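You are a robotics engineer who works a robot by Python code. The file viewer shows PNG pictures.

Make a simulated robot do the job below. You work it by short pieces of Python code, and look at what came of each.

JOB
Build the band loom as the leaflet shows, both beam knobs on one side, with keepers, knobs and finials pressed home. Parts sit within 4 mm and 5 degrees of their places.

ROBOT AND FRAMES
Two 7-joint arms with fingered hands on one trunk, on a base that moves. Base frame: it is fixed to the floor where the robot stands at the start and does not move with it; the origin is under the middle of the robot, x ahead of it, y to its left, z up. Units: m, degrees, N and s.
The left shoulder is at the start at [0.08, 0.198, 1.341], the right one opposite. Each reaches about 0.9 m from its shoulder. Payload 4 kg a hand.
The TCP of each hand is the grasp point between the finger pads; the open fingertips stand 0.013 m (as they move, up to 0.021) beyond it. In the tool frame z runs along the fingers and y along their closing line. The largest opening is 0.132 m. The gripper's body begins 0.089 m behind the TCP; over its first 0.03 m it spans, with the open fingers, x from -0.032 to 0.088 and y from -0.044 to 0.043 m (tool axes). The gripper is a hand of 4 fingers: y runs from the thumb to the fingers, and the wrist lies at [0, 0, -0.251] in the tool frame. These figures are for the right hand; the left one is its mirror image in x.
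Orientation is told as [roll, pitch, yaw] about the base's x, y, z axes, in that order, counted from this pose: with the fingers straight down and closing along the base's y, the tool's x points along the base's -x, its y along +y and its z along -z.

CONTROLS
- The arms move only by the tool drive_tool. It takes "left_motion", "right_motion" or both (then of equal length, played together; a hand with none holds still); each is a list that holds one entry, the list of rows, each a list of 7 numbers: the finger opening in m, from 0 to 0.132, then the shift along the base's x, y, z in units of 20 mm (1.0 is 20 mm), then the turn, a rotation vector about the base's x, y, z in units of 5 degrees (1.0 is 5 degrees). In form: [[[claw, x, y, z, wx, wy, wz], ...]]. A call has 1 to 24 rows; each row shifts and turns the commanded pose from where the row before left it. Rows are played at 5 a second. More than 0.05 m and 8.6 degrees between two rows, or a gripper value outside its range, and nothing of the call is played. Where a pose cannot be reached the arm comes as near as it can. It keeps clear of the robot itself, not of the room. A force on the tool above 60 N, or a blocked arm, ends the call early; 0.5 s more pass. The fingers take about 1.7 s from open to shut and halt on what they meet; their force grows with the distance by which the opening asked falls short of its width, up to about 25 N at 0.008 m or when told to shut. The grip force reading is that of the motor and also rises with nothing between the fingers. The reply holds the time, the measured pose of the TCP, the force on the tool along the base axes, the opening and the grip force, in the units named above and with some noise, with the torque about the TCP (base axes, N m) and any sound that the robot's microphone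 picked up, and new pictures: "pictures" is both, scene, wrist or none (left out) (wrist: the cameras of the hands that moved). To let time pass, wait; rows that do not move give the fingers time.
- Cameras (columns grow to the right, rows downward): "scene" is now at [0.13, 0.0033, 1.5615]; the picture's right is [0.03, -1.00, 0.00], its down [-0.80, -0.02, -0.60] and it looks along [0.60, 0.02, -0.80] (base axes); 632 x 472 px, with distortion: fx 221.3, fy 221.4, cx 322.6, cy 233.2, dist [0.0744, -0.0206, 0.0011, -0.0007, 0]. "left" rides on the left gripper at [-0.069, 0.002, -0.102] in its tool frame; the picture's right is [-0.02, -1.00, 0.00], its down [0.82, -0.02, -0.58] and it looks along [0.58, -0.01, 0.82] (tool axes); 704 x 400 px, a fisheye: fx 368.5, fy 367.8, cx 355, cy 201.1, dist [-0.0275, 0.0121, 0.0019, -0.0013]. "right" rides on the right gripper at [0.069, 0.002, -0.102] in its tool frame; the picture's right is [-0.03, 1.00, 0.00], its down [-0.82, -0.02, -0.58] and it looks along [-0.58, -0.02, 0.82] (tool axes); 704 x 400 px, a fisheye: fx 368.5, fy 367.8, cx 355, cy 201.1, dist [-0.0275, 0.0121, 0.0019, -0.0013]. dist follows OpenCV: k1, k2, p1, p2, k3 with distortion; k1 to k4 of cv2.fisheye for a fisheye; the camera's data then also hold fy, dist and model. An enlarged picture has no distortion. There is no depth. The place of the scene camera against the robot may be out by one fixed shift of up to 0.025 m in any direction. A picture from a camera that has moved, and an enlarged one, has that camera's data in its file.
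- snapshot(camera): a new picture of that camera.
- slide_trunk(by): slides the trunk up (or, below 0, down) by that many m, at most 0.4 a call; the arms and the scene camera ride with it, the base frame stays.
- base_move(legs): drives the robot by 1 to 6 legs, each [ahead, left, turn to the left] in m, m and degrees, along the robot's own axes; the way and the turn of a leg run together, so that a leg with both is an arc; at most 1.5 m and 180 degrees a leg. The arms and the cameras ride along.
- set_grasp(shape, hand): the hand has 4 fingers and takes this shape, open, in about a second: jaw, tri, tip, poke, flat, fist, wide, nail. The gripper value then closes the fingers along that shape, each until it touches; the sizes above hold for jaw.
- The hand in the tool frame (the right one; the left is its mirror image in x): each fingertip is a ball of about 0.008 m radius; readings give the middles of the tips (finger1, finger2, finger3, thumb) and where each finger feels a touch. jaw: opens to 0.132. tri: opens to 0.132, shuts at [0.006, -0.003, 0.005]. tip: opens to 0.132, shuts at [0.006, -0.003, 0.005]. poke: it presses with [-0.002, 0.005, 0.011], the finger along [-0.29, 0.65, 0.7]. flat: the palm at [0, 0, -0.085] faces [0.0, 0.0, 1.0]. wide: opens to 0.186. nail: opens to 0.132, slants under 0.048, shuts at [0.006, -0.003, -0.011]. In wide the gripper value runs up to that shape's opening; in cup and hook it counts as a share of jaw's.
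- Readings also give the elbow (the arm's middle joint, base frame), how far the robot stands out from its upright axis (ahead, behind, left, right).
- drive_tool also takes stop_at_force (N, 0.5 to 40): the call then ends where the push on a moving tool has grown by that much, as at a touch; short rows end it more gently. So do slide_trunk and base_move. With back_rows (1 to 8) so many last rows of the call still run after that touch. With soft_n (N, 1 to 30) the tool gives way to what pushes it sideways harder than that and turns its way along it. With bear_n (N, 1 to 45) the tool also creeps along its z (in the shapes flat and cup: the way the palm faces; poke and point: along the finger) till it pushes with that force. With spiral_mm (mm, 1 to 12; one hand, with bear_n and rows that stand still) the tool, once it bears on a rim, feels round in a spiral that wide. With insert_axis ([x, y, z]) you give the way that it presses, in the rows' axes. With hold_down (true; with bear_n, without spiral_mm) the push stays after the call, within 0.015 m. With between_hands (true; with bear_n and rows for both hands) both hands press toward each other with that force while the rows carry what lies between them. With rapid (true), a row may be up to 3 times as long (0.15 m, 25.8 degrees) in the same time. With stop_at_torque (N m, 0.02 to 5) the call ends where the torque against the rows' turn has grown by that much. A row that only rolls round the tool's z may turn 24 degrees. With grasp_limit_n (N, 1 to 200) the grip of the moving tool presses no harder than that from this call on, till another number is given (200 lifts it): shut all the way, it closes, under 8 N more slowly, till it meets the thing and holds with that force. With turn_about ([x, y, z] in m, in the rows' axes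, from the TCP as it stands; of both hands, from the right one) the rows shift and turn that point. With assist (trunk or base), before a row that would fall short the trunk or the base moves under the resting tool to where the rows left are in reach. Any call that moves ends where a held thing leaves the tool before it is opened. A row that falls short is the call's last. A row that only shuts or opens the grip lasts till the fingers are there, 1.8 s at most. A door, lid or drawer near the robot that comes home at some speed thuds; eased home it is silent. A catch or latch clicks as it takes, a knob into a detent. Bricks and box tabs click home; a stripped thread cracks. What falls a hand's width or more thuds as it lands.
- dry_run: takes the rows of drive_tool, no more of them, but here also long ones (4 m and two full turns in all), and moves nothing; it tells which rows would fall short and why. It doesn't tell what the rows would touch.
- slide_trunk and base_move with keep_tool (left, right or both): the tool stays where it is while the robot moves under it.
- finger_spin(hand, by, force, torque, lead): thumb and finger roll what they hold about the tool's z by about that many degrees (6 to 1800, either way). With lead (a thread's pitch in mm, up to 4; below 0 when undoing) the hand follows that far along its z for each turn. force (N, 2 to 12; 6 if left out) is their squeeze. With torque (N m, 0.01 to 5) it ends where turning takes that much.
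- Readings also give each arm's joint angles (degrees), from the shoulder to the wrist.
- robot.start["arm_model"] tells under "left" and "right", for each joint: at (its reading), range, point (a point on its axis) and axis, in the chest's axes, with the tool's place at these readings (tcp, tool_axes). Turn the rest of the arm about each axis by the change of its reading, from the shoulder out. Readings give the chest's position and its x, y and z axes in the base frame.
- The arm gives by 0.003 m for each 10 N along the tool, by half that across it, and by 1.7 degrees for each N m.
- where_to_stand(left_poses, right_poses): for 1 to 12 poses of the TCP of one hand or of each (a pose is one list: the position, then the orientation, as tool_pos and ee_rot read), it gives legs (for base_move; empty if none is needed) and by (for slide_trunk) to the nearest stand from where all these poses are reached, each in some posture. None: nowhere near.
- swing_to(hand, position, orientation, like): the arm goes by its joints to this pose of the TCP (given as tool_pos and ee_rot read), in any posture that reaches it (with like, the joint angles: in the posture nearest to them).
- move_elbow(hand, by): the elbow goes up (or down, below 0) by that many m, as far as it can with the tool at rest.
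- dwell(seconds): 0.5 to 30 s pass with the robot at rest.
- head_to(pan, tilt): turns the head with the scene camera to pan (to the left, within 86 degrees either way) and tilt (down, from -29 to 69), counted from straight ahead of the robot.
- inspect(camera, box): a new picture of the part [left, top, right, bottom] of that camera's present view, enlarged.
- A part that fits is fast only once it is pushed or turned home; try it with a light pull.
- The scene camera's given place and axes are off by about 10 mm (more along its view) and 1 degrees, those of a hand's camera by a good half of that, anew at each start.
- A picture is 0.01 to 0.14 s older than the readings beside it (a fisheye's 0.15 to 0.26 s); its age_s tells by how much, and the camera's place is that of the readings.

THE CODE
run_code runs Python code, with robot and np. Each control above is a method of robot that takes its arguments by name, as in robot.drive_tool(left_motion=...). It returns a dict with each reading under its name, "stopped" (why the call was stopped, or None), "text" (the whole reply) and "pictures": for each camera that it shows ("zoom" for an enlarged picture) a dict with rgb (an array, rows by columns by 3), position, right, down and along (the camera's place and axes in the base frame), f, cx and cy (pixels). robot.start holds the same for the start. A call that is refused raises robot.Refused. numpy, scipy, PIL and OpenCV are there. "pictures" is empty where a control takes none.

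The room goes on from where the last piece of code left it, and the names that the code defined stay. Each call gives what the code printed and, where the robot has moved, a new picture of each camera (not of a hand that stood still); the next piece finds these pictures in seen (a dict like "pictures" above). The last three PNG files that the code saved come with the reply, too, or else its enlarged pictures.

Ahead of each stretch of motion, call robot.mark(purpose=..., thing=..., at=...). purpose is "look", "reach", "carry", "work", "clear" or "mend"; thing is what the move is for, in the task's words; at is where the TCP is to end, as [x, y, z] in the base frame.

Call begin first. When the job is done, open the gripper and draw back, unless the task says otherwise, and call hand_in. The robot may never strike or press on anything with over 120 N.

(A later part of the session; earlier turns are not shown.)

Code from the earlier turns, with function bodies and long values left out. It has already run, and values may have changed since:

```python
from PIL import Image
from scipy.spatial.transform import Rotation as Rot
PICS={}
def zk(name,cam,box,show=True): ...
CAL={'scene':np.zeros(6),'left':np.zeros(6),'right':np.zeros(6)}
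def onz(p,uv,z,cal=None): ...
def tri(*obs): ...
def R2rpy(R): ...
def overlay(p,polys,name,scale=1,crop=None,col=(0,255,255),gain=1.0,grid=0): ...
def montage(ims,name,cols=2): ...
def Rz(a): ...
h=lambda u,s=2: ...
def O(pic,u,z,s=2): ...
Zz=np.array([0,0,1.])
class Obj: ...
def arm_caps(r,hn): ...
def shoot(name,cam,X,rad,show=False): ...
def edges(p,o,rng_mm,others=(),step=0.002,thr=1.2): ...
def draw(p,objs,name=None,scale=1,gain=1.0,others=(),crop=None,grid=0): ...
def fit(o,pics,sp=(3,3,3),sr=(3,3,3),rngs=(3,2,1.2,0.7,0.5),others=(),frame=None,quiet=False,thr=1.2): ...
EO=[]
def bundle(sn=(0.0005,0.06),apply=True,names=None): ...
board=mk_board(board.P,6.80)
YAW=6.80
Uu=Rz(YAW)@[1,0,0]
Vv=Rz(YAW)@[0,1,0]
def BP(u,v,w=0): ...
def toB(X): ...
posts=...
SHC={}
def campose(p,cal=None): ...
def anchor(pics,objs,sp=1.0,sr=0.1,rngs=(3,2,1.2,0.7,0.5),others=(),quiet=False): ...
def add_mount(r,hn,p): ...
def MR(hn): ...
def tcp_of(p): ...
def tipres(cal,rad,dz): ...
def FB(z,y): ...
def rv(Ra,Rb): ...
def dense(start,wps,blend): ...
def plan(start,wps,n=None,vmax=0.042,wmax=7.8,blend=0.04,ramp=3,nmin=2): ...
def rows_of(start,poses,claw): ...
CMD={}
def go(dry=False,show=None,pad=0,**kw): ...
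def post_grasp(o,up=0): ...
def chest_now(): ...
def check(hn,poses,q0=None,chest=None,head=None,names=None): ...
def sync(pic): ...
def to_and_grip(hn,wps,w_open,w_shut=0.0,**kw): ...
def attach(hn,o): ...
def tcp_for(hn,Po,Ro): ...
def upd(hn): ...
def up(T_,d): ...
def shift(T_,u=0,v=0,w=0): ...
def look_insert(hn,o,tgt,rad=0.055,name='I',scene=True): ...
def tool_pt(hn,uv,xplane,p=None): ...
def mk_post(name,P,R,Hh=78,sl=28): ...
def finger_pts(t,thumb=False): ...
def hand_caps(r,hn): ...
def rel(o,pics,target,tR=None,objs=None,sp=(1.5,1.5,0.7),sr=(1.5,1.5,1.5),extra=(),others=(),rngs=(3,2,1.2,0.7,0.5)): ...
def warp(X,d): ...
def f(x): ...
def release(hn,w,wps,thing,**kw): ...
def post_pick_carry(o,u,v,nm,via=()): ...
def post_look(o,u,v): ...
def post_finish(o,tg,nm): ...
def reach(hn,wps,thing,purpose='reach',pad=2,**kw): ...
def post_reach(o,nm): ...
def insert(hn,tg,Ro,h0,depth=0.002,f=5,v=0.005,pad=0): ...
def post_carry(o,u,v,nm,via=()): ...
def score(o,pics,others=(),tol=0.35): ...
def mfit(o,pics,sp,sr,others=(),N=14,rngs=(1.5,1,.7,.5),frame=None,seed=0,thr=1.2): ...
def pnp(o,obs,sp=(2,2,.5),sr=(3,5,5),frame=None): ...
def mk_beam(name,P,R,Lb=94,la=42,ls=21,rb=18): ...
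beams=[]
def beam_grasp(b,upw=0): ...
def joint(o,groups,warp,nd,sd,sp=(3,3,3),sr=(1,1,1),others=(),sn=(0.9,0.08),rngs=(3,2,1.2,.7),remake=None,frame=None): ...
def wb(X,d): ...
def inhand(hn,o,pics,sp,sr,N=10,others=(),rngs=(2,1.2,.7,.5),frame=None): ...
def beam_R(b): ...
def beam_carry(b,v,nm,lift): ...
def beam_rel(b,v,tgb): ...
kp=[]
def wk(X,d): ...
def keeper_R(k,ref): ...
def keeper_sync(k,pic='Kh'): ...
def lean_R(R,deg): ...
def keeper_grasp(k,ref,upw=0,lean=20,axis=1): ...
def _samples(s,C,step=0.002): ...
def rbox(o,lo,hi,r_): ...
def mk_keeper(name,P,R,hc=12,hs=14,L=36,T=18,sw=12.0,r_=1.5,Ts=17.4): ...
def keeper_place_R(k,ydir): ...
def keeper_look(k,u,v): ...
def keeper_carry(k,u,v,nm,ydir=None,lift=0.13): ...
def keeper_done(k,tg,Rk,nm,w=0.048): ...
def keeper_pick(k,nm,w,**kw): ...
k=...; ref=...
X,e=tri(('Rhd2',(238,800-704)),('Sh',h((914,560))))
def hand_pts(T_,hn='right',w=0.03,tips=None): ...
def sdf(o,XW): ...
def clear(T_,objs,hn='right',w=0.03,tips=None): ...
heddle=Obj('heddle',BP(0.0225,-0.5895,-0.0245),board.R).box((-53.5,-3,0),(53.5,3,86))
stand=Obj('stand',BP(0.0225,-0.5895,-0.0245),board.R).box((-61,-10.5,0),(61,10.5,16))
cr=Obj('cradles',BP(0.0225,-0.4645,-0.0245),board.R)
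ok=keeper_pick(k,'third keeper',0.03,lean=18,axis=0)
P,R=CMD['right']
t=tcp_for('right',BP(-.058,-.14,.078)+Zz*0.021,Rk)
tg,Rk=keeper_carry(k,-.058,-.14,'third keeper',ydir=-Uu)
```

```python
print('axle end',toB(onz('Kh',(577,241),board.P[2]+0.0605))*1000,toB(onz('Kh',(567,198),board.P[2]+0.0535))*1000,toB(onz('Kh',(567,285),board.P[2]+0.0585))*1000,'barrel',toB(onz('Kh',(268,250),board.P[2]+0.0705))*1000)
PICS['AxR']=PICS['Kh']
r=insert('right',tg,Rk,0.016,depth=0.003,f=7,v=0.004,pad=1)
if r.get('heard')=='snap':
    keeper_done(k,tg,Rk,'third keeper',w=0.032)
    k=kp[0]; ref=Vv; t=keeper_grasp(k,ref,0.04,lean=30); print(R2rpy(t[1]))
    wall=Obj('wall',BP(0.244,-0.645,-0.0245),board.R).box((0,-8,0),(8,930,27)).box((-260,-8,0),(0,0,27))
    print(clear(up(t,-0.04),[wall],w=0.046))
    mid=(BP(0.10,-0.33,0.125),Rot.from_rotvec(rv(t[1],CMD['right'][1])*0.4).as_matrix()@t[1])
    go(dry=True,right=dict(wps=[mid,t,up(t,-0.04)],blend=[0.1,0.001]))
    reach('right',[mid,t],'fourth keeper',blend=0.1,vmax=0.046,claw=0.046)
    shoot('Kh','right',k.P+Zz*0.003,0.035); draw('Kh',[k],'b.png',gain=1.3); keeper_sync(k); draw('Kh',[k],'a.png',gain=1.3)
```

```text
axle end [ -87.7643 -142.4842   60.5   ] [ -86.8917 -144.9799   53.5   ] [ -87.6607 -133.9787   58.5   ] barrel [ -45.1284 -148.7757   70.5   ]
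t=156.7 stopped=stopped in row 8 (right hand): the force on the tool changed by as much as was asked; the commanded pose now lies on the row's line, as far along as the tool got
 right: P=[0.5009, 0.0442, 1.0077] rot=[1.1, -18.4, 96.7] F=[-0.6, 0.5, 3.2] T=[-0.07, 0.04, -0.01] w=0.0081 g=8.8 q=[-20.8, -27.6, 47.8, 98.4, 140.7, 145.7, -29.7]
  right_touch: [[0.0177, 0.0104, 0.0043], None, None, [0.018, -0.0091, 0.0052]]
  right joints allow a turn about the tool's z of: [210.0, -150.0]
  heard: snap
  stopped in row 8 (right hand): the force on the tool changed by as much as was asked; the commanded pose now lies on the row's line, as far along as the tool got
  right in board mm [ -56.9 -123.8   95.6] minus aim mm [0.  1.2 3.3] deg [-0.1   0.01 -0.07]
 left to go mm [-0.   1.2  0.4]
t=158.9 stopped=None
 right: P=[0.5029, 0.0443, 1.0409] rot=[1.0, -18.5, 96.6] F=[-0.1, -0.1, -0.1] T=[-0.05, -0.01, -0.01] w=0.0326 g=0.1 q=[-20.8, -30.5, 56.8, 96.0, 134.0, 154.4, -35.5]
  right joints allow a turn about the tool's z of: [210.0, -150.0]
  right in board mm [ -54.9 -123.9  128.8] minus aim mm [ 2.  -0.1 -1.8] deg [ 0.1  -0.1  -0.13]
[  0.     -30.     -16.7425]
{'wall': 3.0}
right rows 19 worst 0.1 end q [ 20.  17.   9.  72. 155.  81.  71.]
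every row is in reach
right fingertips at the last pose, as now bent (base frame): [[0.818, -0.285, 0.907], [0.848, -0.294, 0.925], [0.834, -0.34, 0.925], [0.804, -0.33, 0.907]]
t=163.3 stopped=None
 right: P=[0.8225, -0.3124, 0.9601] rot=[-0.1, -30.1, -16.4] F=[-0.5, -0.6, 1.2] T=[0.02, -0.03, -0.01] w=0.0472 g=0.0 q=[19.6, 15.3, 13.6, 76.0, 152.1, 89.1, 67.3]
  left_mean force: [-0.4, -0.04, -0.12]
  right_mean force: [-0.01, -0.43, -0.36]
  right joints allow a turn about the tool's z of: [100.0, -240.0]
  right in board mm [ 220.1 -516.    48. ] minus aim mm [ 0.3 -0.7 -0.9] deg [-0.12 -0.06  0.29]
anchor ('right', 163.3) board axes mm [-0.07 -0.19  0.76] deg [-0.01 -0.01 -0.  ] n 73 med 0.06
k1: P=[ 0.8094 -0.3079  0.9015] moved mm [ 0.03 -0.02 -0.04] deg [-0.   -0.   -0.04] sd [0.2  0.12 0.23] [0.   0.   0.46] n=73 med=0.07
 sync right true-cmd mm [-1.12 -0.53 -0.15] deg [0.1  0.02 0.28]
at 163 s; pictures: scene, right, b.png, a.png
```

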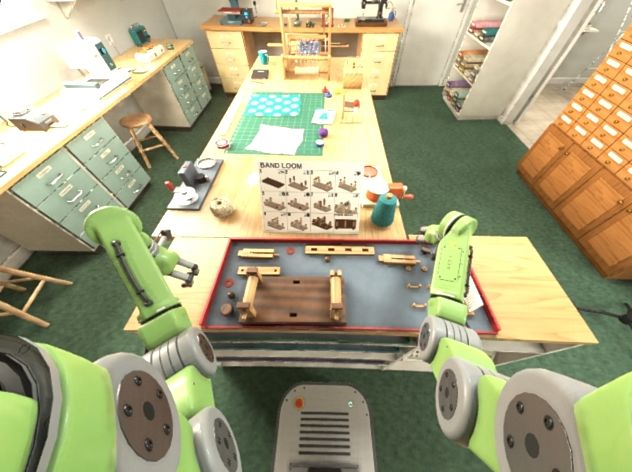

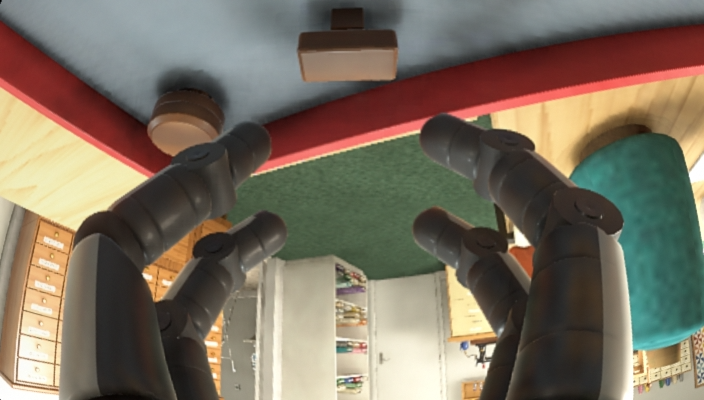

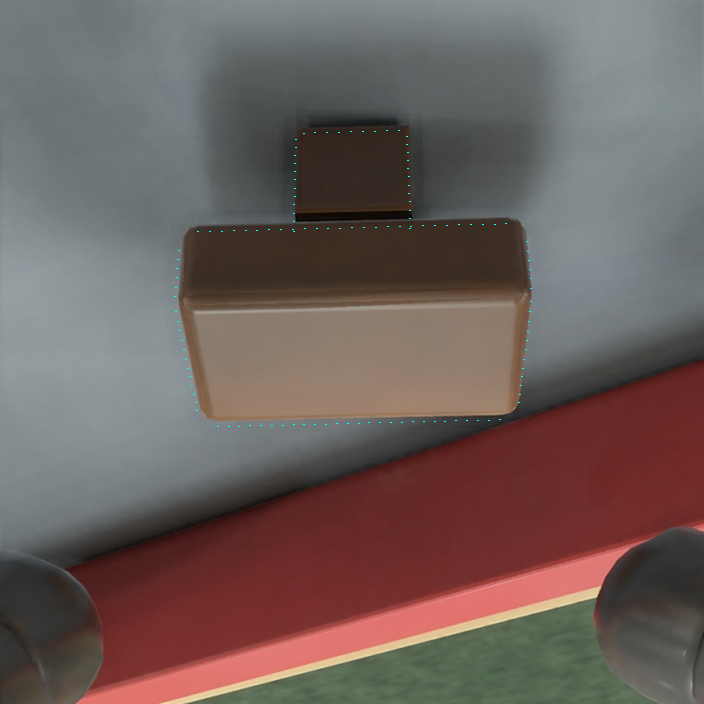

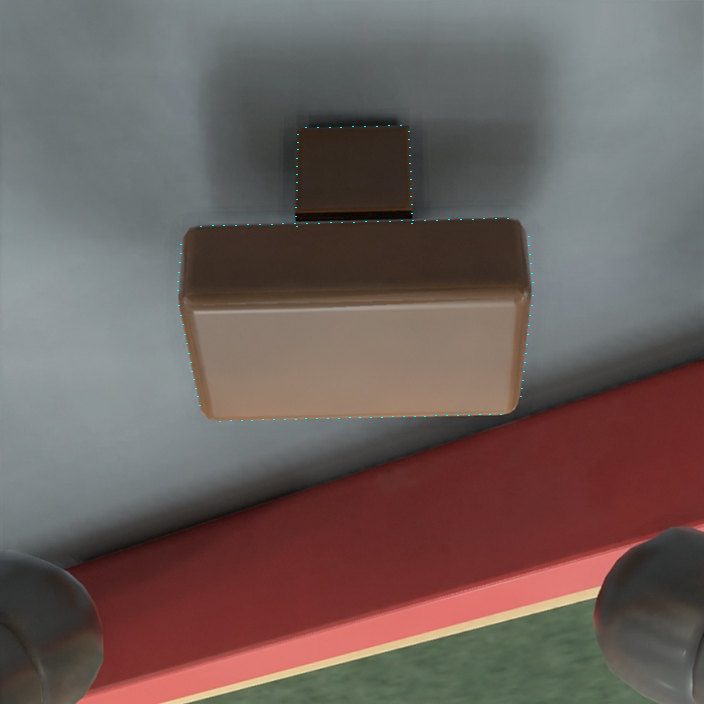

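```python
shoot('Rkn3','right',BP(.205,-.603,-.01),0.04)
if keeper_pick(k,'fourth keeper',0.046,lean=30):
    Rk=keeper_place_R(k,Vv); t=tcp_for('right',BP(.058,-.14,.078),Rk); print(clear(t,beams+posts+[kp[3]],w=0.046))
    tg,Rk=keeper_carry(k,.058,-.14,'fourth keeper')
```

```text
t=166.7 stopped=None
 right: P=[0.8247, -0.3123, 0.9206] rot=[0.0, -30.1, -16.9] F=[0.0, -0.4, -0.2] T=[-0.02, 0.01, 0.0] w=0.0229 g=8.7 q=[19.3, 17.1, 9.4, 73.0, 154.2, 82.2, 70.9]
  left_mean force: [-0.01, -0.05, 0.1]
  right_mean force: [0.14, 0.16, -0.02]
  right_touch: [[0.0174, 0.0161, 0.005], None, None, [0.0174, -0.0203, 0.0039]]
  right joints allow a turn about the tool's z of: [100.0, -240.0]
  right in board mm [ 222.3 -516.1    8.5] minus aim mm [ 2.5 -0.8 -0.3] deg [-0.04 -0.09 -0.12]
[[0.0179, 0.0214, 0.0053], [-0.0184, 0.0062, 0.0052], [-0.0179, -0.0063, 0.0052], [0.0177, -0.0255, 0.0053]]
   score 0.614 mm [-2.82 -1.46  0.25] deg [-0.14 -0.34 -1.38]
   score 0.586 mm [-2.72 -1.4   0.24] deg [ 0.23 -0.12 -0.5 ]
   score 0.572 mm [-2.68 -1.45  0.19] deg [ 0.08 -0.19 -0.85]
 in hand mm [22.86 -2.46  8.92]
{'beam2': 19.5, 'post3': 3.1}
t=170.6 stopped=None
 right: P=[0.633, 0.0461, 1.0294] rot=[-0.3, -29.9, 8.0] F=[-0.2, -0.8, 0.2] T=[-0.02, 0.0, -0.04] w=0.0224 g=8.3 q=[-31.5, -9.3, 27.8, 107.6, 122.2, 123.4, 71.4]
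  left_mean force: [0.1, 0.36, -0.17]
  right_mean force: [0.39, 0.18, -0.06]
  right_touch: [[0.018, 0.0164, 0.0043], None, None, [0.0184, -0.0195, 0.0052]]
  right joints allow a turn about the tool's z of: [100.0, -260.0]
  right in board mm [  74.5 -137.5  117.3] minus aim mm [ 1.1 -0.4 -0.8] deg [-0.25 -0.28 -0.34]
anchor ('right', 170.6) board axes mm [ 0.45  1.47 -1.29] deg [-0.07 -0.06 -0.03] n 343 med 0.07
 sync right true-cmd mm [ 0.72  1.09 -0.97] deg [-0.3  -0.33 -0.38]
   score 0.878 mm [ 0.32 -0.01  0.08] deg [ 0.76 -0.63  0.65]
   score 0.851 mm [ 0.25 -0.06  0.13] deg [ 0.33 -0.42  0.07]
   score 0.841 mm [ 0.48 -0.07 -0.03] deg [ 0.1  -0.61 -0.04]
 in hand mm [22.54 -2.48  9.01]
 offset [ 1.14  1.08 20.03] deg [ 0.47 -0.97  0.27]
at 171 s; pictures: scene, right, b.png, a.png
```

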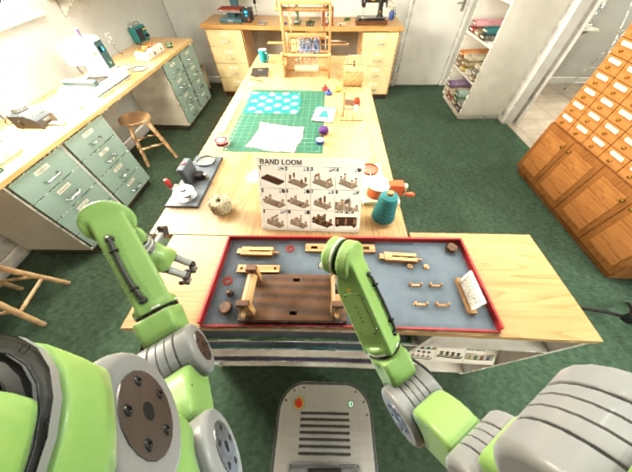

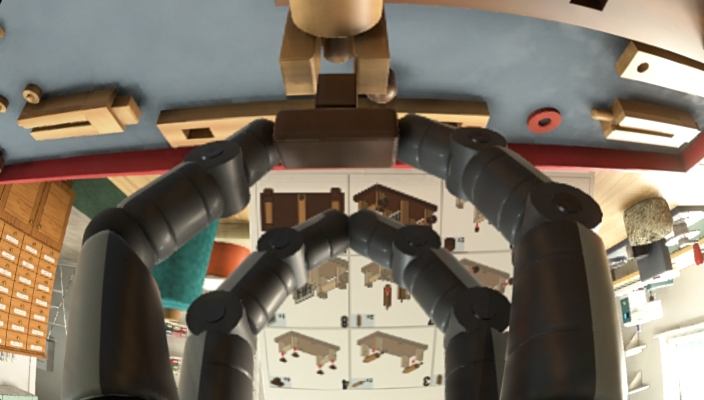

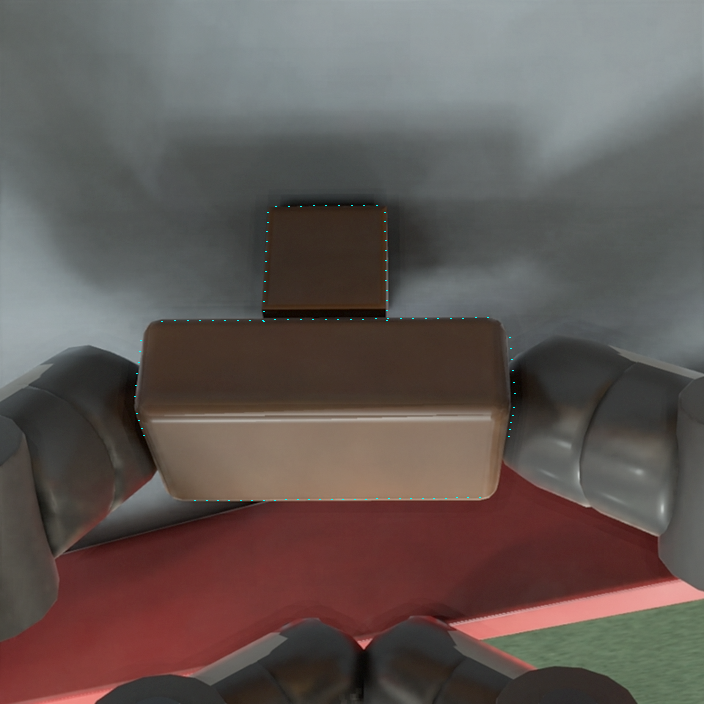

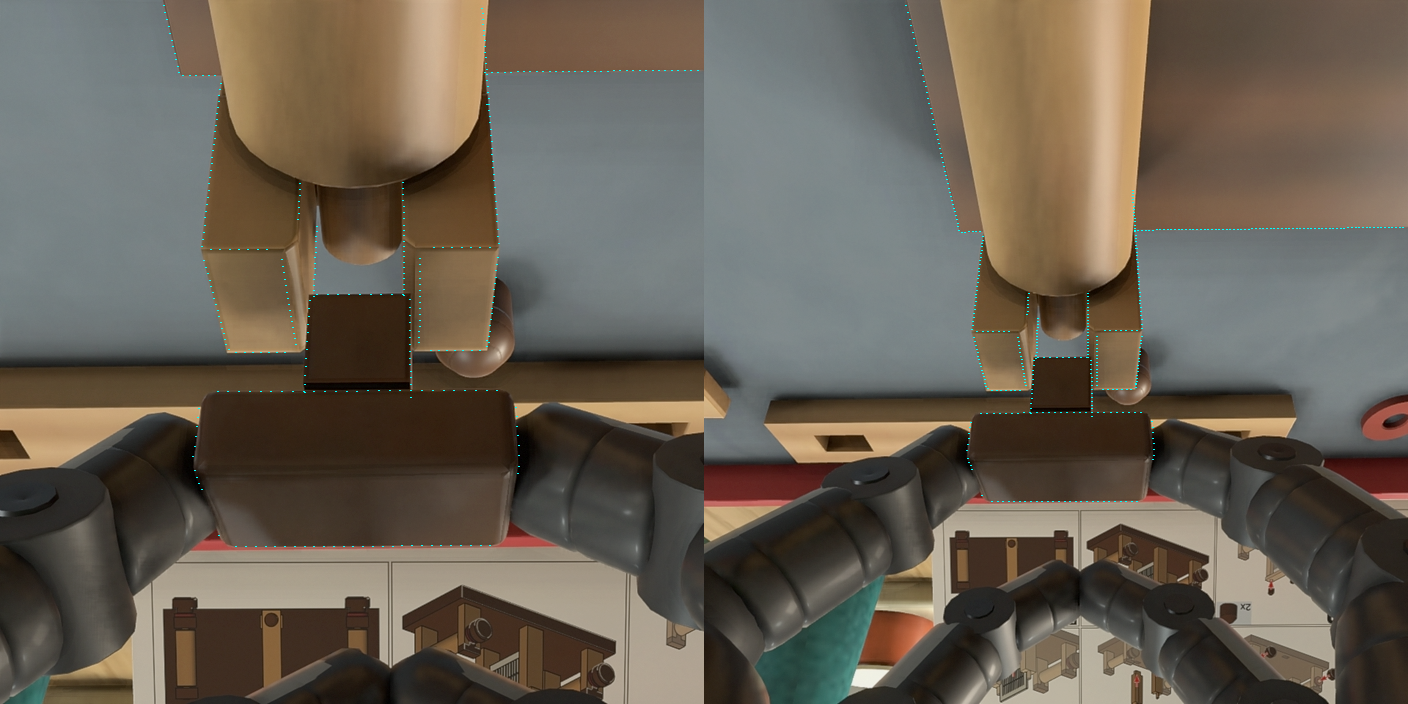

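```python
p=zk('leafA','right',[255,170,435,330],False); Image.fromarray(p['rgb'][::-1,::-1]).save('b.png')
shoot('Rw','right',BP(0.205,0.04,-0.022),0.035); shoot('Rf','right',BP(0.166,-0.113,-0.012),0.03)
r=insert('right',tg,Rk,0.016,depth=0.003,f=7,v=0.004,pad=1)
def mk_knob(name,P,R,r_=20.5,h0=6,h1=22,rh=12):
    o=Obj(name,P,R); o.cyl(r_,h0,h1-2.5); o.circle(r_-2.5,h1); o.cyls.append(((r_-2.5)/1000,h0/1000,h1/1000,np.zeros(2))); o.cyl(rh,0,h0,rims=(0,)); return o
knR=mk_knob('knobR',BP(.207,-.603,-.025),board.R)
montage([draw(p,[knR],gain=1.4,grid=50) for p in('Rkn','Rkn2','Rkn3','S3d')],'a.png')
```

```text
t=172.7 stopped=None
 right: P=[0.6335, 0.0457, 1.0097] rot=[-0.9, -29.1, 8.2] F=[-1.1, 0.2, 7.3] T=[-0.08, 0.08, -0.01] w=0.0227 g=8.7 q=[-31.4, -8.9, 25.3, 106.4, 124.3, 119.9, 74.0]
  right_touch: [[0.0181, 0.0159, 0.0052], None, None, [0.0176, -0.0199, 0.0039]]
  right joints allow a turn about the tool's z of: [100.0, -260.0]
  heard: snap
  right in board mm [  74.9 -138.    97.6] minus aim mm [ 1.6 -0.9  3.8] deg [-0.02 -0.12  0.21]
 left to go mm [ 1.7 -1.   0.8]
at 173 s; pictures: scene, right, b.png, a.png
```

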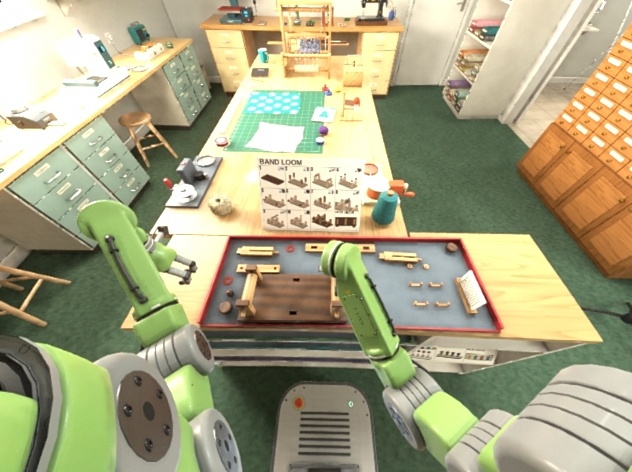

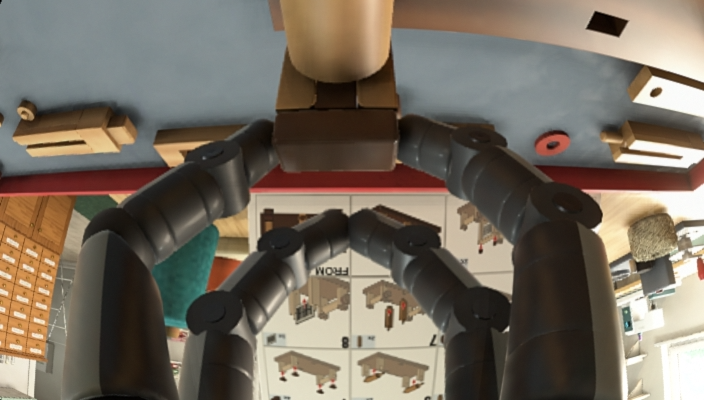

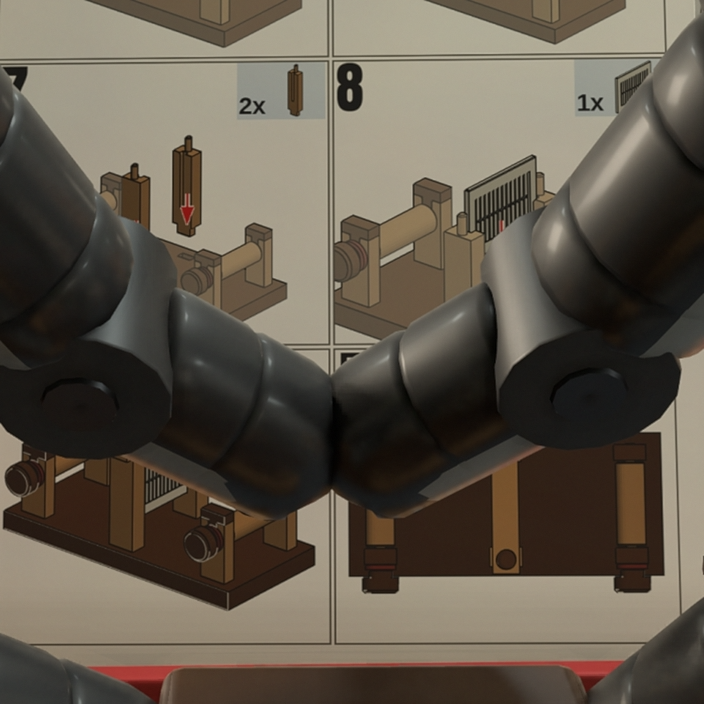

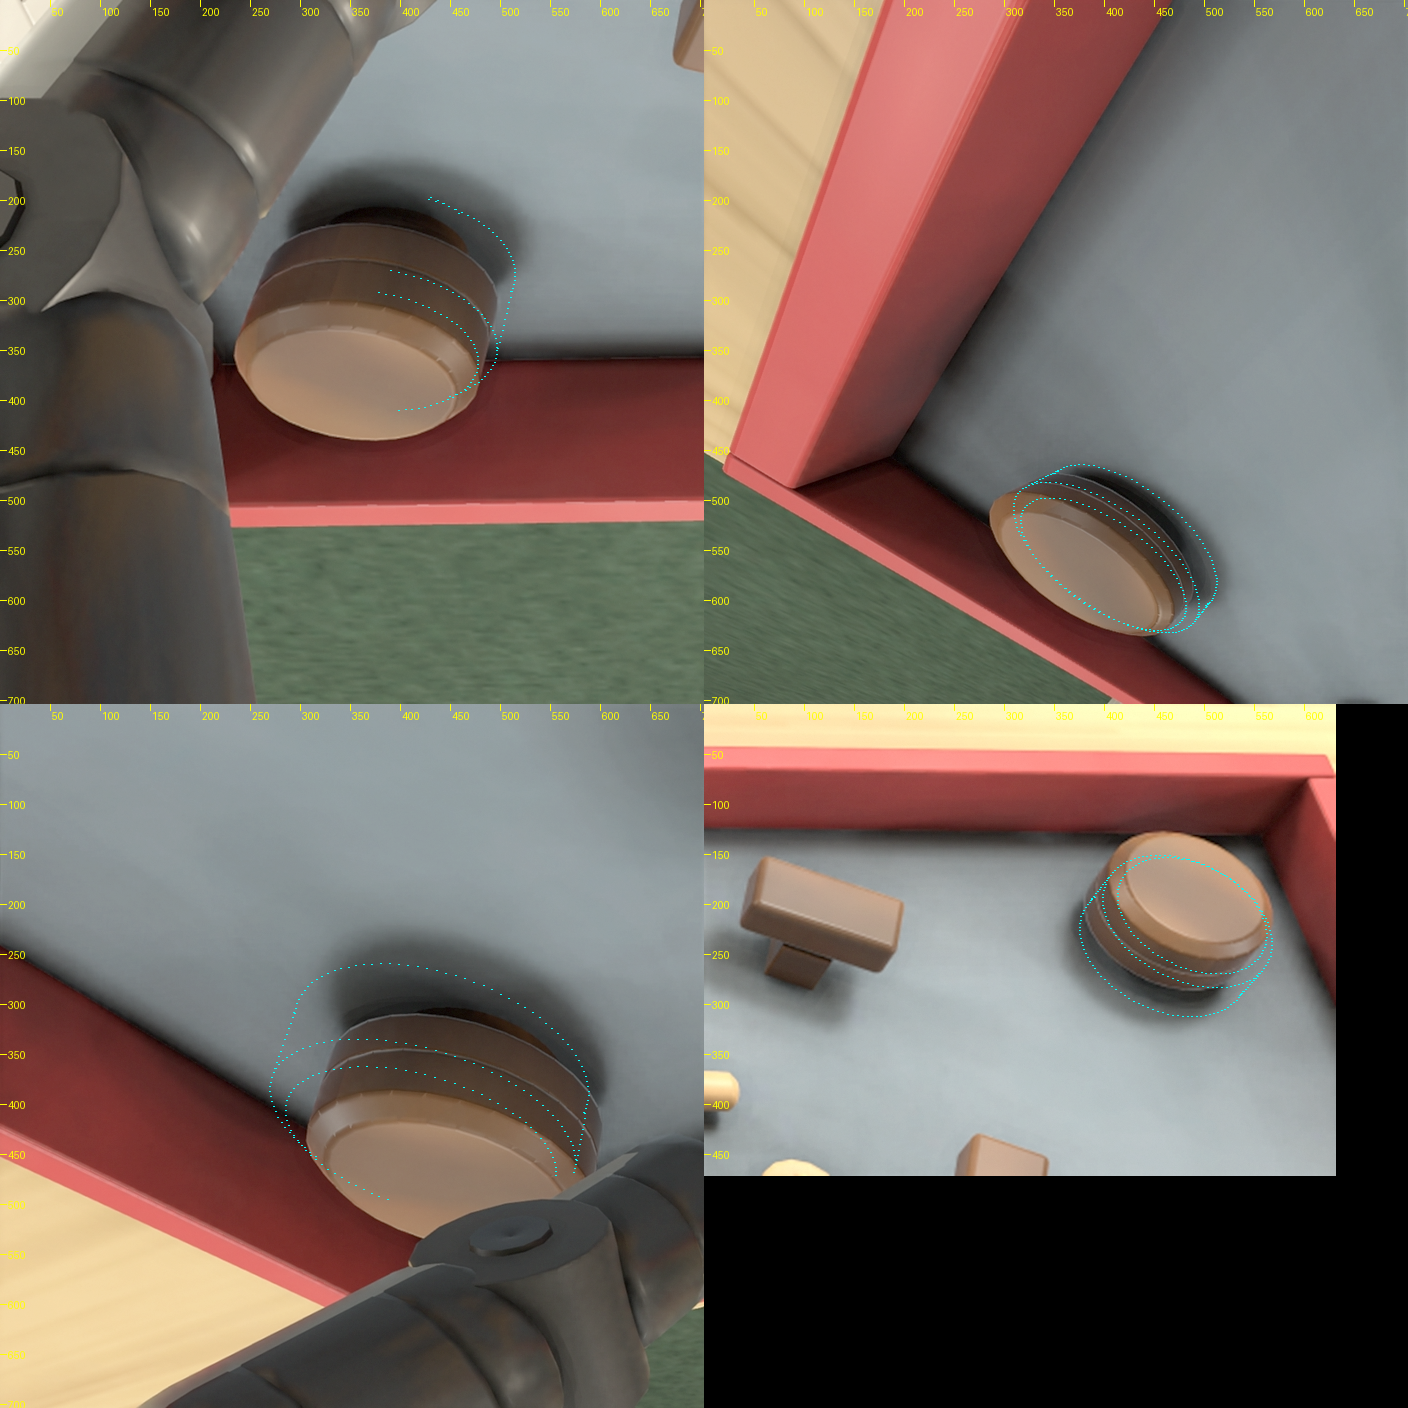

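```python
X,e=tri(('Rkn',(353,385)),('Rkn2',(385,568)),('S3d',(474,195))); print(toB(X)*1000,e)
X2,e=tri(('Rkn2',(190,457)),('S3d',(562,130))); print('tray corner',toB(X2)*1000,e); X3,e=tri(('Rkn2',(90,487)),('S3d',(607,75))); print('top',toB(X3)*1000,e)
def mk_knob(name,P,R,r_=20,h0=9,hs=16,h2=24,h1=27,rt=17,rh=12):
    o=Obj(name,P,R); o.cyl(r_,h0,h2); o.circle(r_,hs); o.circle(rt,h1); o.cyls.append((rt/1000,h0/1000,h1/1000,np.zeros(2))); o.cyl(rh,0,h0,rims=(0,)); return o
top=toB(X)[2]*1000+25; print(top)
knR=mk_knob('knobR',np.r_[X[:2],board.P[2]-0.025],board.R,h0=top-18,hs=top-11,h2=top-3,h1=top)
for nm,r_,z in (('top',17,top),('h2',20,top-3),('hs',20,top-11),('h0',20,top-18),('hub',12,0)):
    res=[]
    for rr in np.arange(r_-2,r_+2.1,0.5):
        c=Obj('c',knR.P,knR.R).circle(rr,z); fit(c,['Rkn','Rkn2','Rkn3','S3d'],(.4,.4,2),(0,0,0),quiet=True,rngs=(2,1,.6),others=[Obj('x',knR.P,knR.R).cyl(18,top-16,top-1)] if nm!='top' else []); res.append((round(score(c,['Rkn','Rkn2','Rkn3','S3d'],[knR] if nm=='hub' else [],tol=.6),2),rr,round(z+1000*(c.P[2]-knR.P[2]),1)))
    print(nm,sorted(res)[::-1][:3])
montage([draw(p,[knR],gain=1.4) for p in('Rkn','Rkn2','Rkn3','S3d')],'a.png')
def mk_washer(name,P,R,ro=17.2,ri=6.6,t=4):
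    o=Obj(name,P,R); o.cyl(ro,0,t,sil=False); o.circle(ri,t); return o
wA=mk_washer('washerA',O('Sw',(949-632,236),board.P[2]-0.0205,1)-Zz*0.004,board.R)
def ww(X,d):
    X=X.copy(); r_=np.hypot(X[:,0],X[:,1]); big=r_>0.01; X[big,:2]*=(1+d[0]/r_[big])[:,None]; X[~big,:2]*=(1+d[1]/r_[~big])[:,None]; X[X[:,2]>0.001,2]+=d[2]; return X
joint(wA,[['Rw'],['Sw']],ww,3,(1,.7,1),sp=(2,2,2),sr=(0,0,0),sn=(.3,.03),remake=lambda d:mk_washer('w',0*Zz,np.eye(3),17.2+d[0],6.6+d[1],4+d[2]))
montage([draw(p,[wA]) for p in('Rw','Sw')],'b.png')
```

```text
[ 213.7874 -605.4011   -4.1269] [np.float64(2.8), np.float64(1.5), np.float64(2.7)]
tray corner [ 246.5051 -645.164   -22.9865] [np.float64(1.1), np.float64(1.1)]
top [ 247.634  -645.9637    0.7378] [np.float64(0.7), np.float64(0.7)]
20.873137348387452
top [(np.float64(0.69), np.float64(16.5), np.float64(24.1)), (np.float64(0.46), np.float64(16.0), np.float64(23.9)), (np.float64(0.45), np.float64(19.0), np.float64(21.2))]
h2 [(np.float64(0.65), np.float64(19.5), np.float64(21.5)), (np.float64(0.45), np.float64(20.5), np.float64(14.8)), (np.float64(0.45), np.float64(19.0), np.float64(21.1))]
hs [(np.float64(0.44), np.float64(20.0), np.float64(7.5)), (np.float64(0.41), np.float64(20.5), np.float64(7.8)), (np.float64(0.41), np.float64(19.5), np.float64(7.1))]
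h0 [(np.float64(0.37), np.float64(19.0), np.float64(5.5)), (np.float64(0.36), np.float64(18.0), np.float64(4.3)), (np.float64(0.35), np.float64(18.5), np.float64(4.8))]
no edges
no edges
no edges
no edges
hub [(0.0, np.float64(14.0), np.float64(0.4)), (0.0, np.float64(13.5), np.float64(0.1)), (0.0, np.float64(13.0), np.float64(-0.3))]
washerA at [207.46  40.13 -26.24] rot [ 0. -0. -0.] dims [-0.24 -0.17  0.81] med 0.06 shots [array([ 0.2, -0.2, -0.2]), array([ 0.2, -0.2,  0. ])]
at 173 s; pictures: a.png, b.png
```

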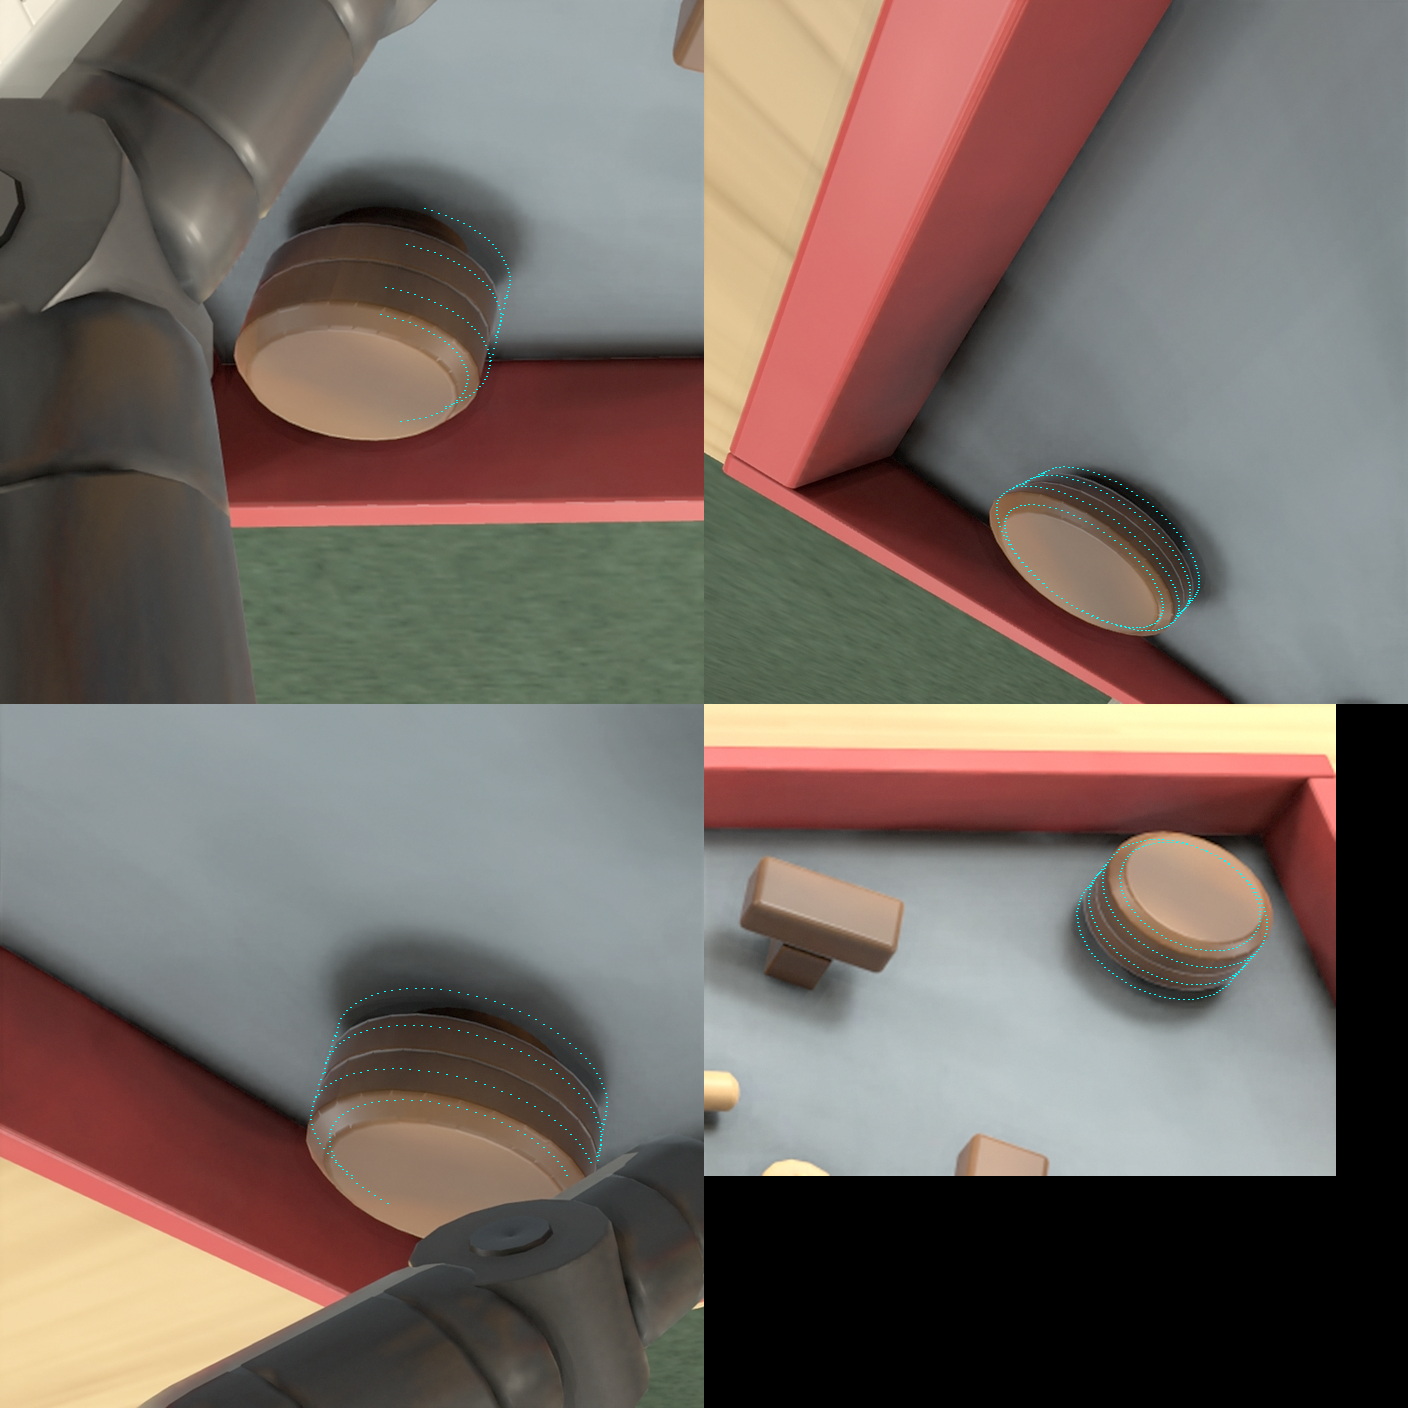

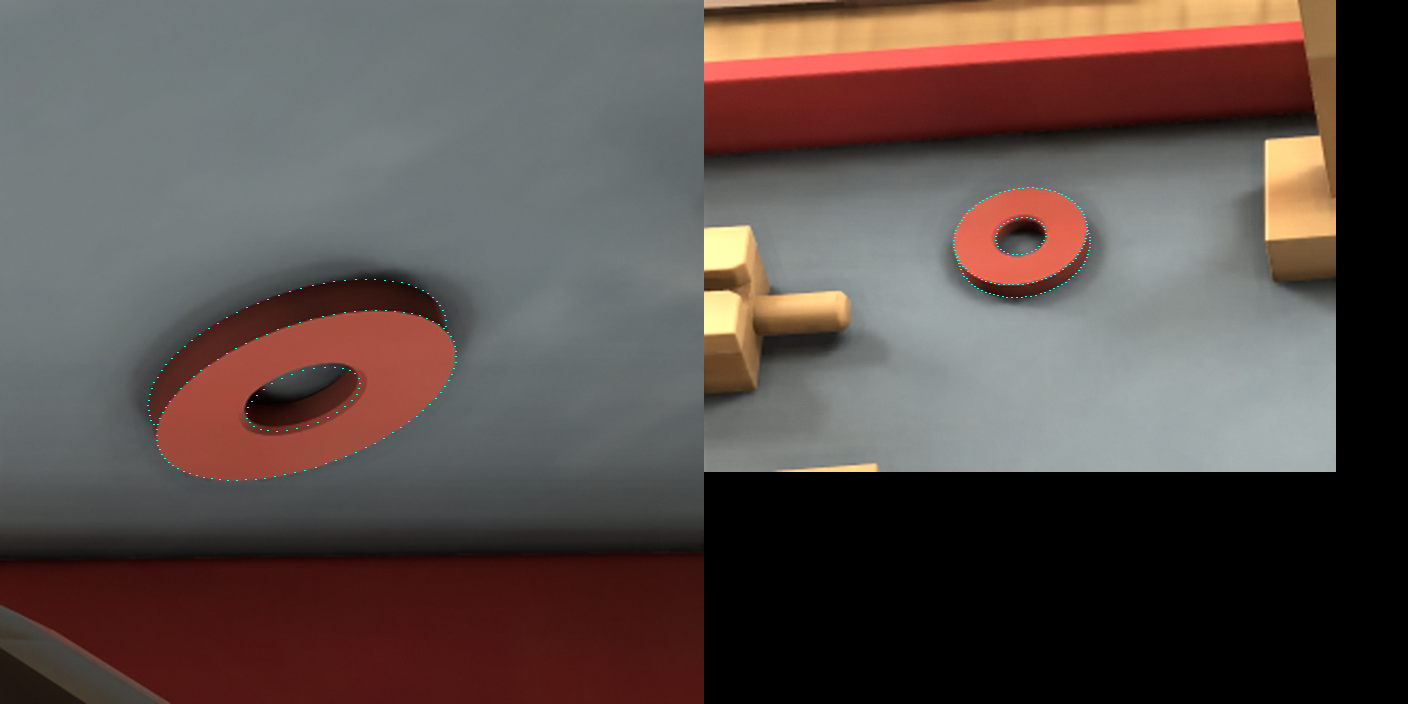

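```python
q=mk_knob('knobR',knR.P,knR.R,19.8,8,14,21.3,24,16.7,12); knR.__dict__.update(q.__dict__)
sn=robot.snapshot(camera='left')['pictures']['left']
for nm,uv,xp in (('dip',(527,140),-0.0285),('dipL',(176,143),-0.0285),('pip',(79,205),-0.030),('tip',(458,152),-0.018)): print(nm,tool_pt('left',uv,xp,sn))
shoot('S5a','scene',BP(0.0,0.05,0.02),0.11); anchor(['S5a'],[board,posts[0],posts[1]],others=posts+beams+kp)
shoot('S5b','scene',BP(0.0,0.235,-0.015),0.09); shoot('S5c','scene',BP(0.15,0.14,-0.015),0.10)
shoot('L5a','left',BP(0.03,0.24,-0.02),0.06); shoot('L5b','left',BP(0.0,0.14,0.04),0.08)
p=zk('Ltip','left',[410,105,520,200],False)
montage([overlay(p,[],None,gain=1.5),overlay('L5a',[],None,grid=50)],'a.png'); montage([overlay(k_,[],None,grid=50) for k_ in('S5b','S5c')],'b.png'); draw('L5b',[board]+posts+kp+beams,'c.png')
```

```text
dip [-28.5 -47.2 -18.9]
dipL [-28.5  46.3 -23.4]
pip [-30.   57.6 -53.6]
tip [-18.  -31.3  -7.6]
anchor ('scene', 172.7) board axes mm [-0.21  0.36  0.8 ] deg [-0.02 -0.   -0.03] n 649 med 0.1
at 173 s; pictures: a.png, b.png, c.png
```

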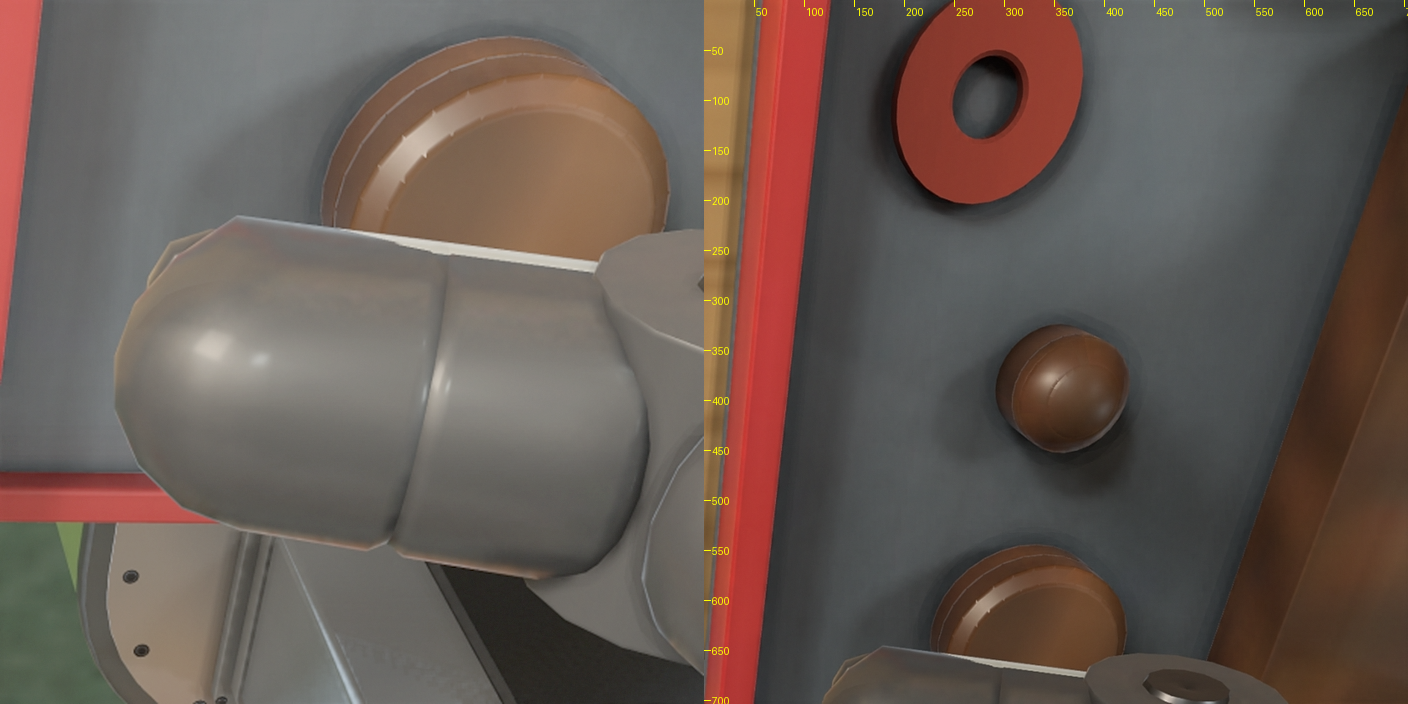

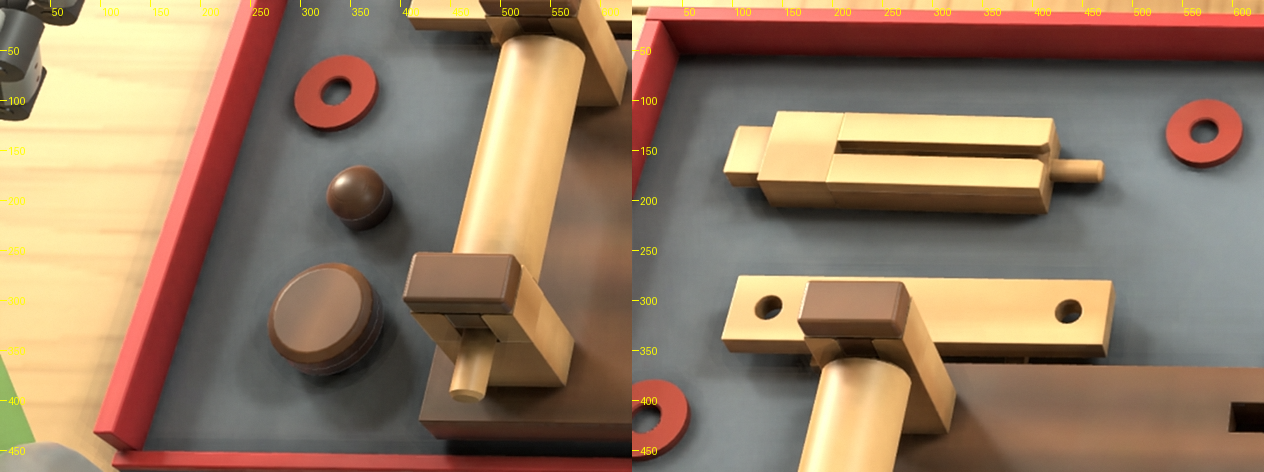

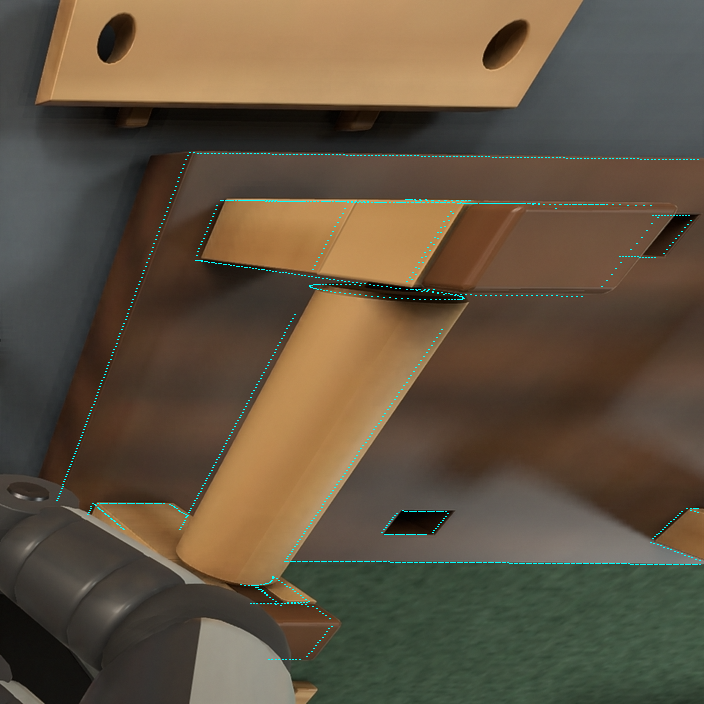

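```python
k.P=tg.copy(); k.R=Rk.copy()
NCAL=[0]
def collect(pics,objs,others,sp=3,sr=0.6):
    sh=PICS[pics[0]]['shot']; keep_=SHC.get(sh); anchor(pics,objs,sp=sp,sr=sr,others=others,rngs=(4,3,2,1.2,.7,.5))
    for nm in pics:
        NCAL[0]+=1; key=f'cal{NCAL[0]}'; PICS[key]=PICS[nm]
        for o_ in objs:
            X,uv,n,ppm=edges(PICS[nm],o_,0.5,list(others)+list(objs),0.003)
            if len(X): EO.append((key,'board',toB(o_.W(X)),uv,n,ppm))
EO[:]=[e for e in EO if e[1]=='board' and e[0] not in('R2b',)]
shoot('L5c','left',BP(-0.0,-0.05,0.0),0.1)
collect(['L5b','L5c'],[board]+posts+beams,kp); collect(['S5a'],[board]+posts,kp+beams); collect(['Kh','Kh2'],[board]+posts,beams+[kp[1],kp[2],kp[3]]+[mk_keeper('t',k.P+Zz*0.02,k.R)]); collect(['AxR'],[board,posts[3]],beams+[mk_keeper('t',kp[3].P+Zz*0.0185,kp[3].R)]); collect(['Bh','Bh2','Bh4'] if PICS['Bh']['shot']==PICS['Bh2']['shot'] else ['Bh2','Bh4'],[board]+posts,[mk_beam('t',beams[1].P+Zz*0.0403,beams[1].R,rb=16)])
old={c:v.copy() for c,v in CAL.items()}; P_old=board.P.copy()
x=bundle((0.0009,0.1),apply=False)
```

```text
anchor ('left', 172.7) board axes mm [-0.77  2.23 -0.34] deg [-0.03 -0.03  0.03] n 1293 med 0.07
anchor ('scene', 172.7) board axes mm [0.27 1.62 1.5 ] deg [-0.12  0.05 -0.05] n 649 med 0.09
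anchor ('right', 170.6) board axes mm [ 0.21  1.79 -1.58] deg [-0.19 -0.16 -0.1 ] n 344 med 0.06
anchor ('right', 154.6) board axes mm [ 1.36 -0.99 -0.33] deg [-0.09  0.05  0.05] n 159 med 0.05
anchor ('right', 90.3) board axes mm [1.56 0.28 0.19] deg [-0.04 -0.    0.16] n 429 med 0.12
cost 210.5 scale [-0.0034 -0.0021] tip [ 0.0007 -0.0004]
scene [-14.72   3.85 -21.22] [0.82 0.67 0.34] sd [1.32 1.43 1.35] [0.1  0.11 0.08]
left [ 1.71  3.16 -0.18] [ 0.21 -0.27  0.61] sd [0.34 0.68 0.94] [0.09 0.08 0.08]
right [ 2.28 -2.1   4.52] [ 0.03 -0.01  0.13] sd [0.32 0.65 0.89] [0.07 0.08 0.07]
board [0.5423 0.1735 0.9134] -0.1 sd [0.36 0.36 1.08]
   ('left', 0.0) [ 1.12 -0.23 -0.38] [0.01 0.01 0.1 ]
   ('left', 3.3) [0.23 1.71 1.08] [-0.07 -0.04 -0.02]
   ('left', 7.3) [ 0.33 -1.02 -1.2 ] [ 0.05  0.   -0.  ]
   ('left', 172.7) [-0.9   0.33  0.74] [-0.01  0.04 -0.02]
   ('right', 0.0) [-0.01  0.4   0.61] [0.07 0.01 0.  ]
   ('right', 3.3) [ 0.   -1.08 -1.33] [-0.04 -0.    0.09]
   ('right', 90.3) [0.19 1.04 0.3 ] [-0.02  0.05 -0.08]
   ('right', 154.6) [-0.85 -0.46 -0.39] [0.02 0.   0.02]
   ('right', 170.6) [ 1.16 -0.52  0.23] [-0.02 -0.04 -0.03]
   ('scene', 0.0) [ 0.02  0.43 -0.31] [0.01 0.01 0.02]
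   ('scene', 3.3) [-0.06 -0.11  0.13] [-0.    0.01 -0.01]
   ('scene', 7.3) [-0.1  -0.03  0.12] [ 0.02  0.01 -0.01]
   ('scene', 172.7) [ 0.03 -0.22  0.16] [-0.02 -0.    0.01]
[('R1a', 'board', 190, 0.1), ('R1b', 'board', 117, 0.03), ('L1a', 'board', 171, 0.12), ('L1b', 'board', 175, 0.05), ('S1a', 'board', 305, 0.07), ('L0a', 'board', 73, 0.05), ('L0c', 'board', 77, 0.05), ('R0a', 'board', 157, 0.05), ('S0a', 'board', 255, 0.08), ('S0b', 'board', 182, 0.11), ('S2a', 'board', 309, 0.08), ('S2b', 'board', 312, 0.09), ('L2a', 'board', 197, 0.05), ('cal1', 'board', 199, 0.07), ('cal1', 'board', 118, 0.09), ('cal1', 'board', 31, 0.07), ('cal1', 'board', 12, 0.31), ('cal1', 'board', 103, 0.26), ('cal2', 'board', 156, 0.03), ('cal2', 'board', 118, 0.07), ('cal2', 'board', 10, 0.01), ('cal2', 'board', 9, 0.03), ('cal2', 'board', 89, 0.29), ('cal3', 'board', 218, 0.08), ('cal3', 'board', 89, 0.12), ('cal3', 'board', 112, 0.09), ('cal4', 'board', 19, 0.03), ('cal4', 'board', 70, 0.08), ('cal5', 'board', 49, 0.08), ('cal5', 'board', 71, 0.08), ('cal6', 'board', 38, 0.04), ('cal6', 'board', 62, 0.06), ('cal7', 'board', 12, 0.07), ('cal7', 'board', 2, 0.15), ('cal7', 'board', 19, 0.26), ('cal8', 'board', 42, 0.04), ('cal8', 'board', 79, 0.18), ('cal9', 'board', 79, 0.18), ('cal9', 'board', 40, 0.18)]
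at 173 s; pictures: 378_zoom.png
```

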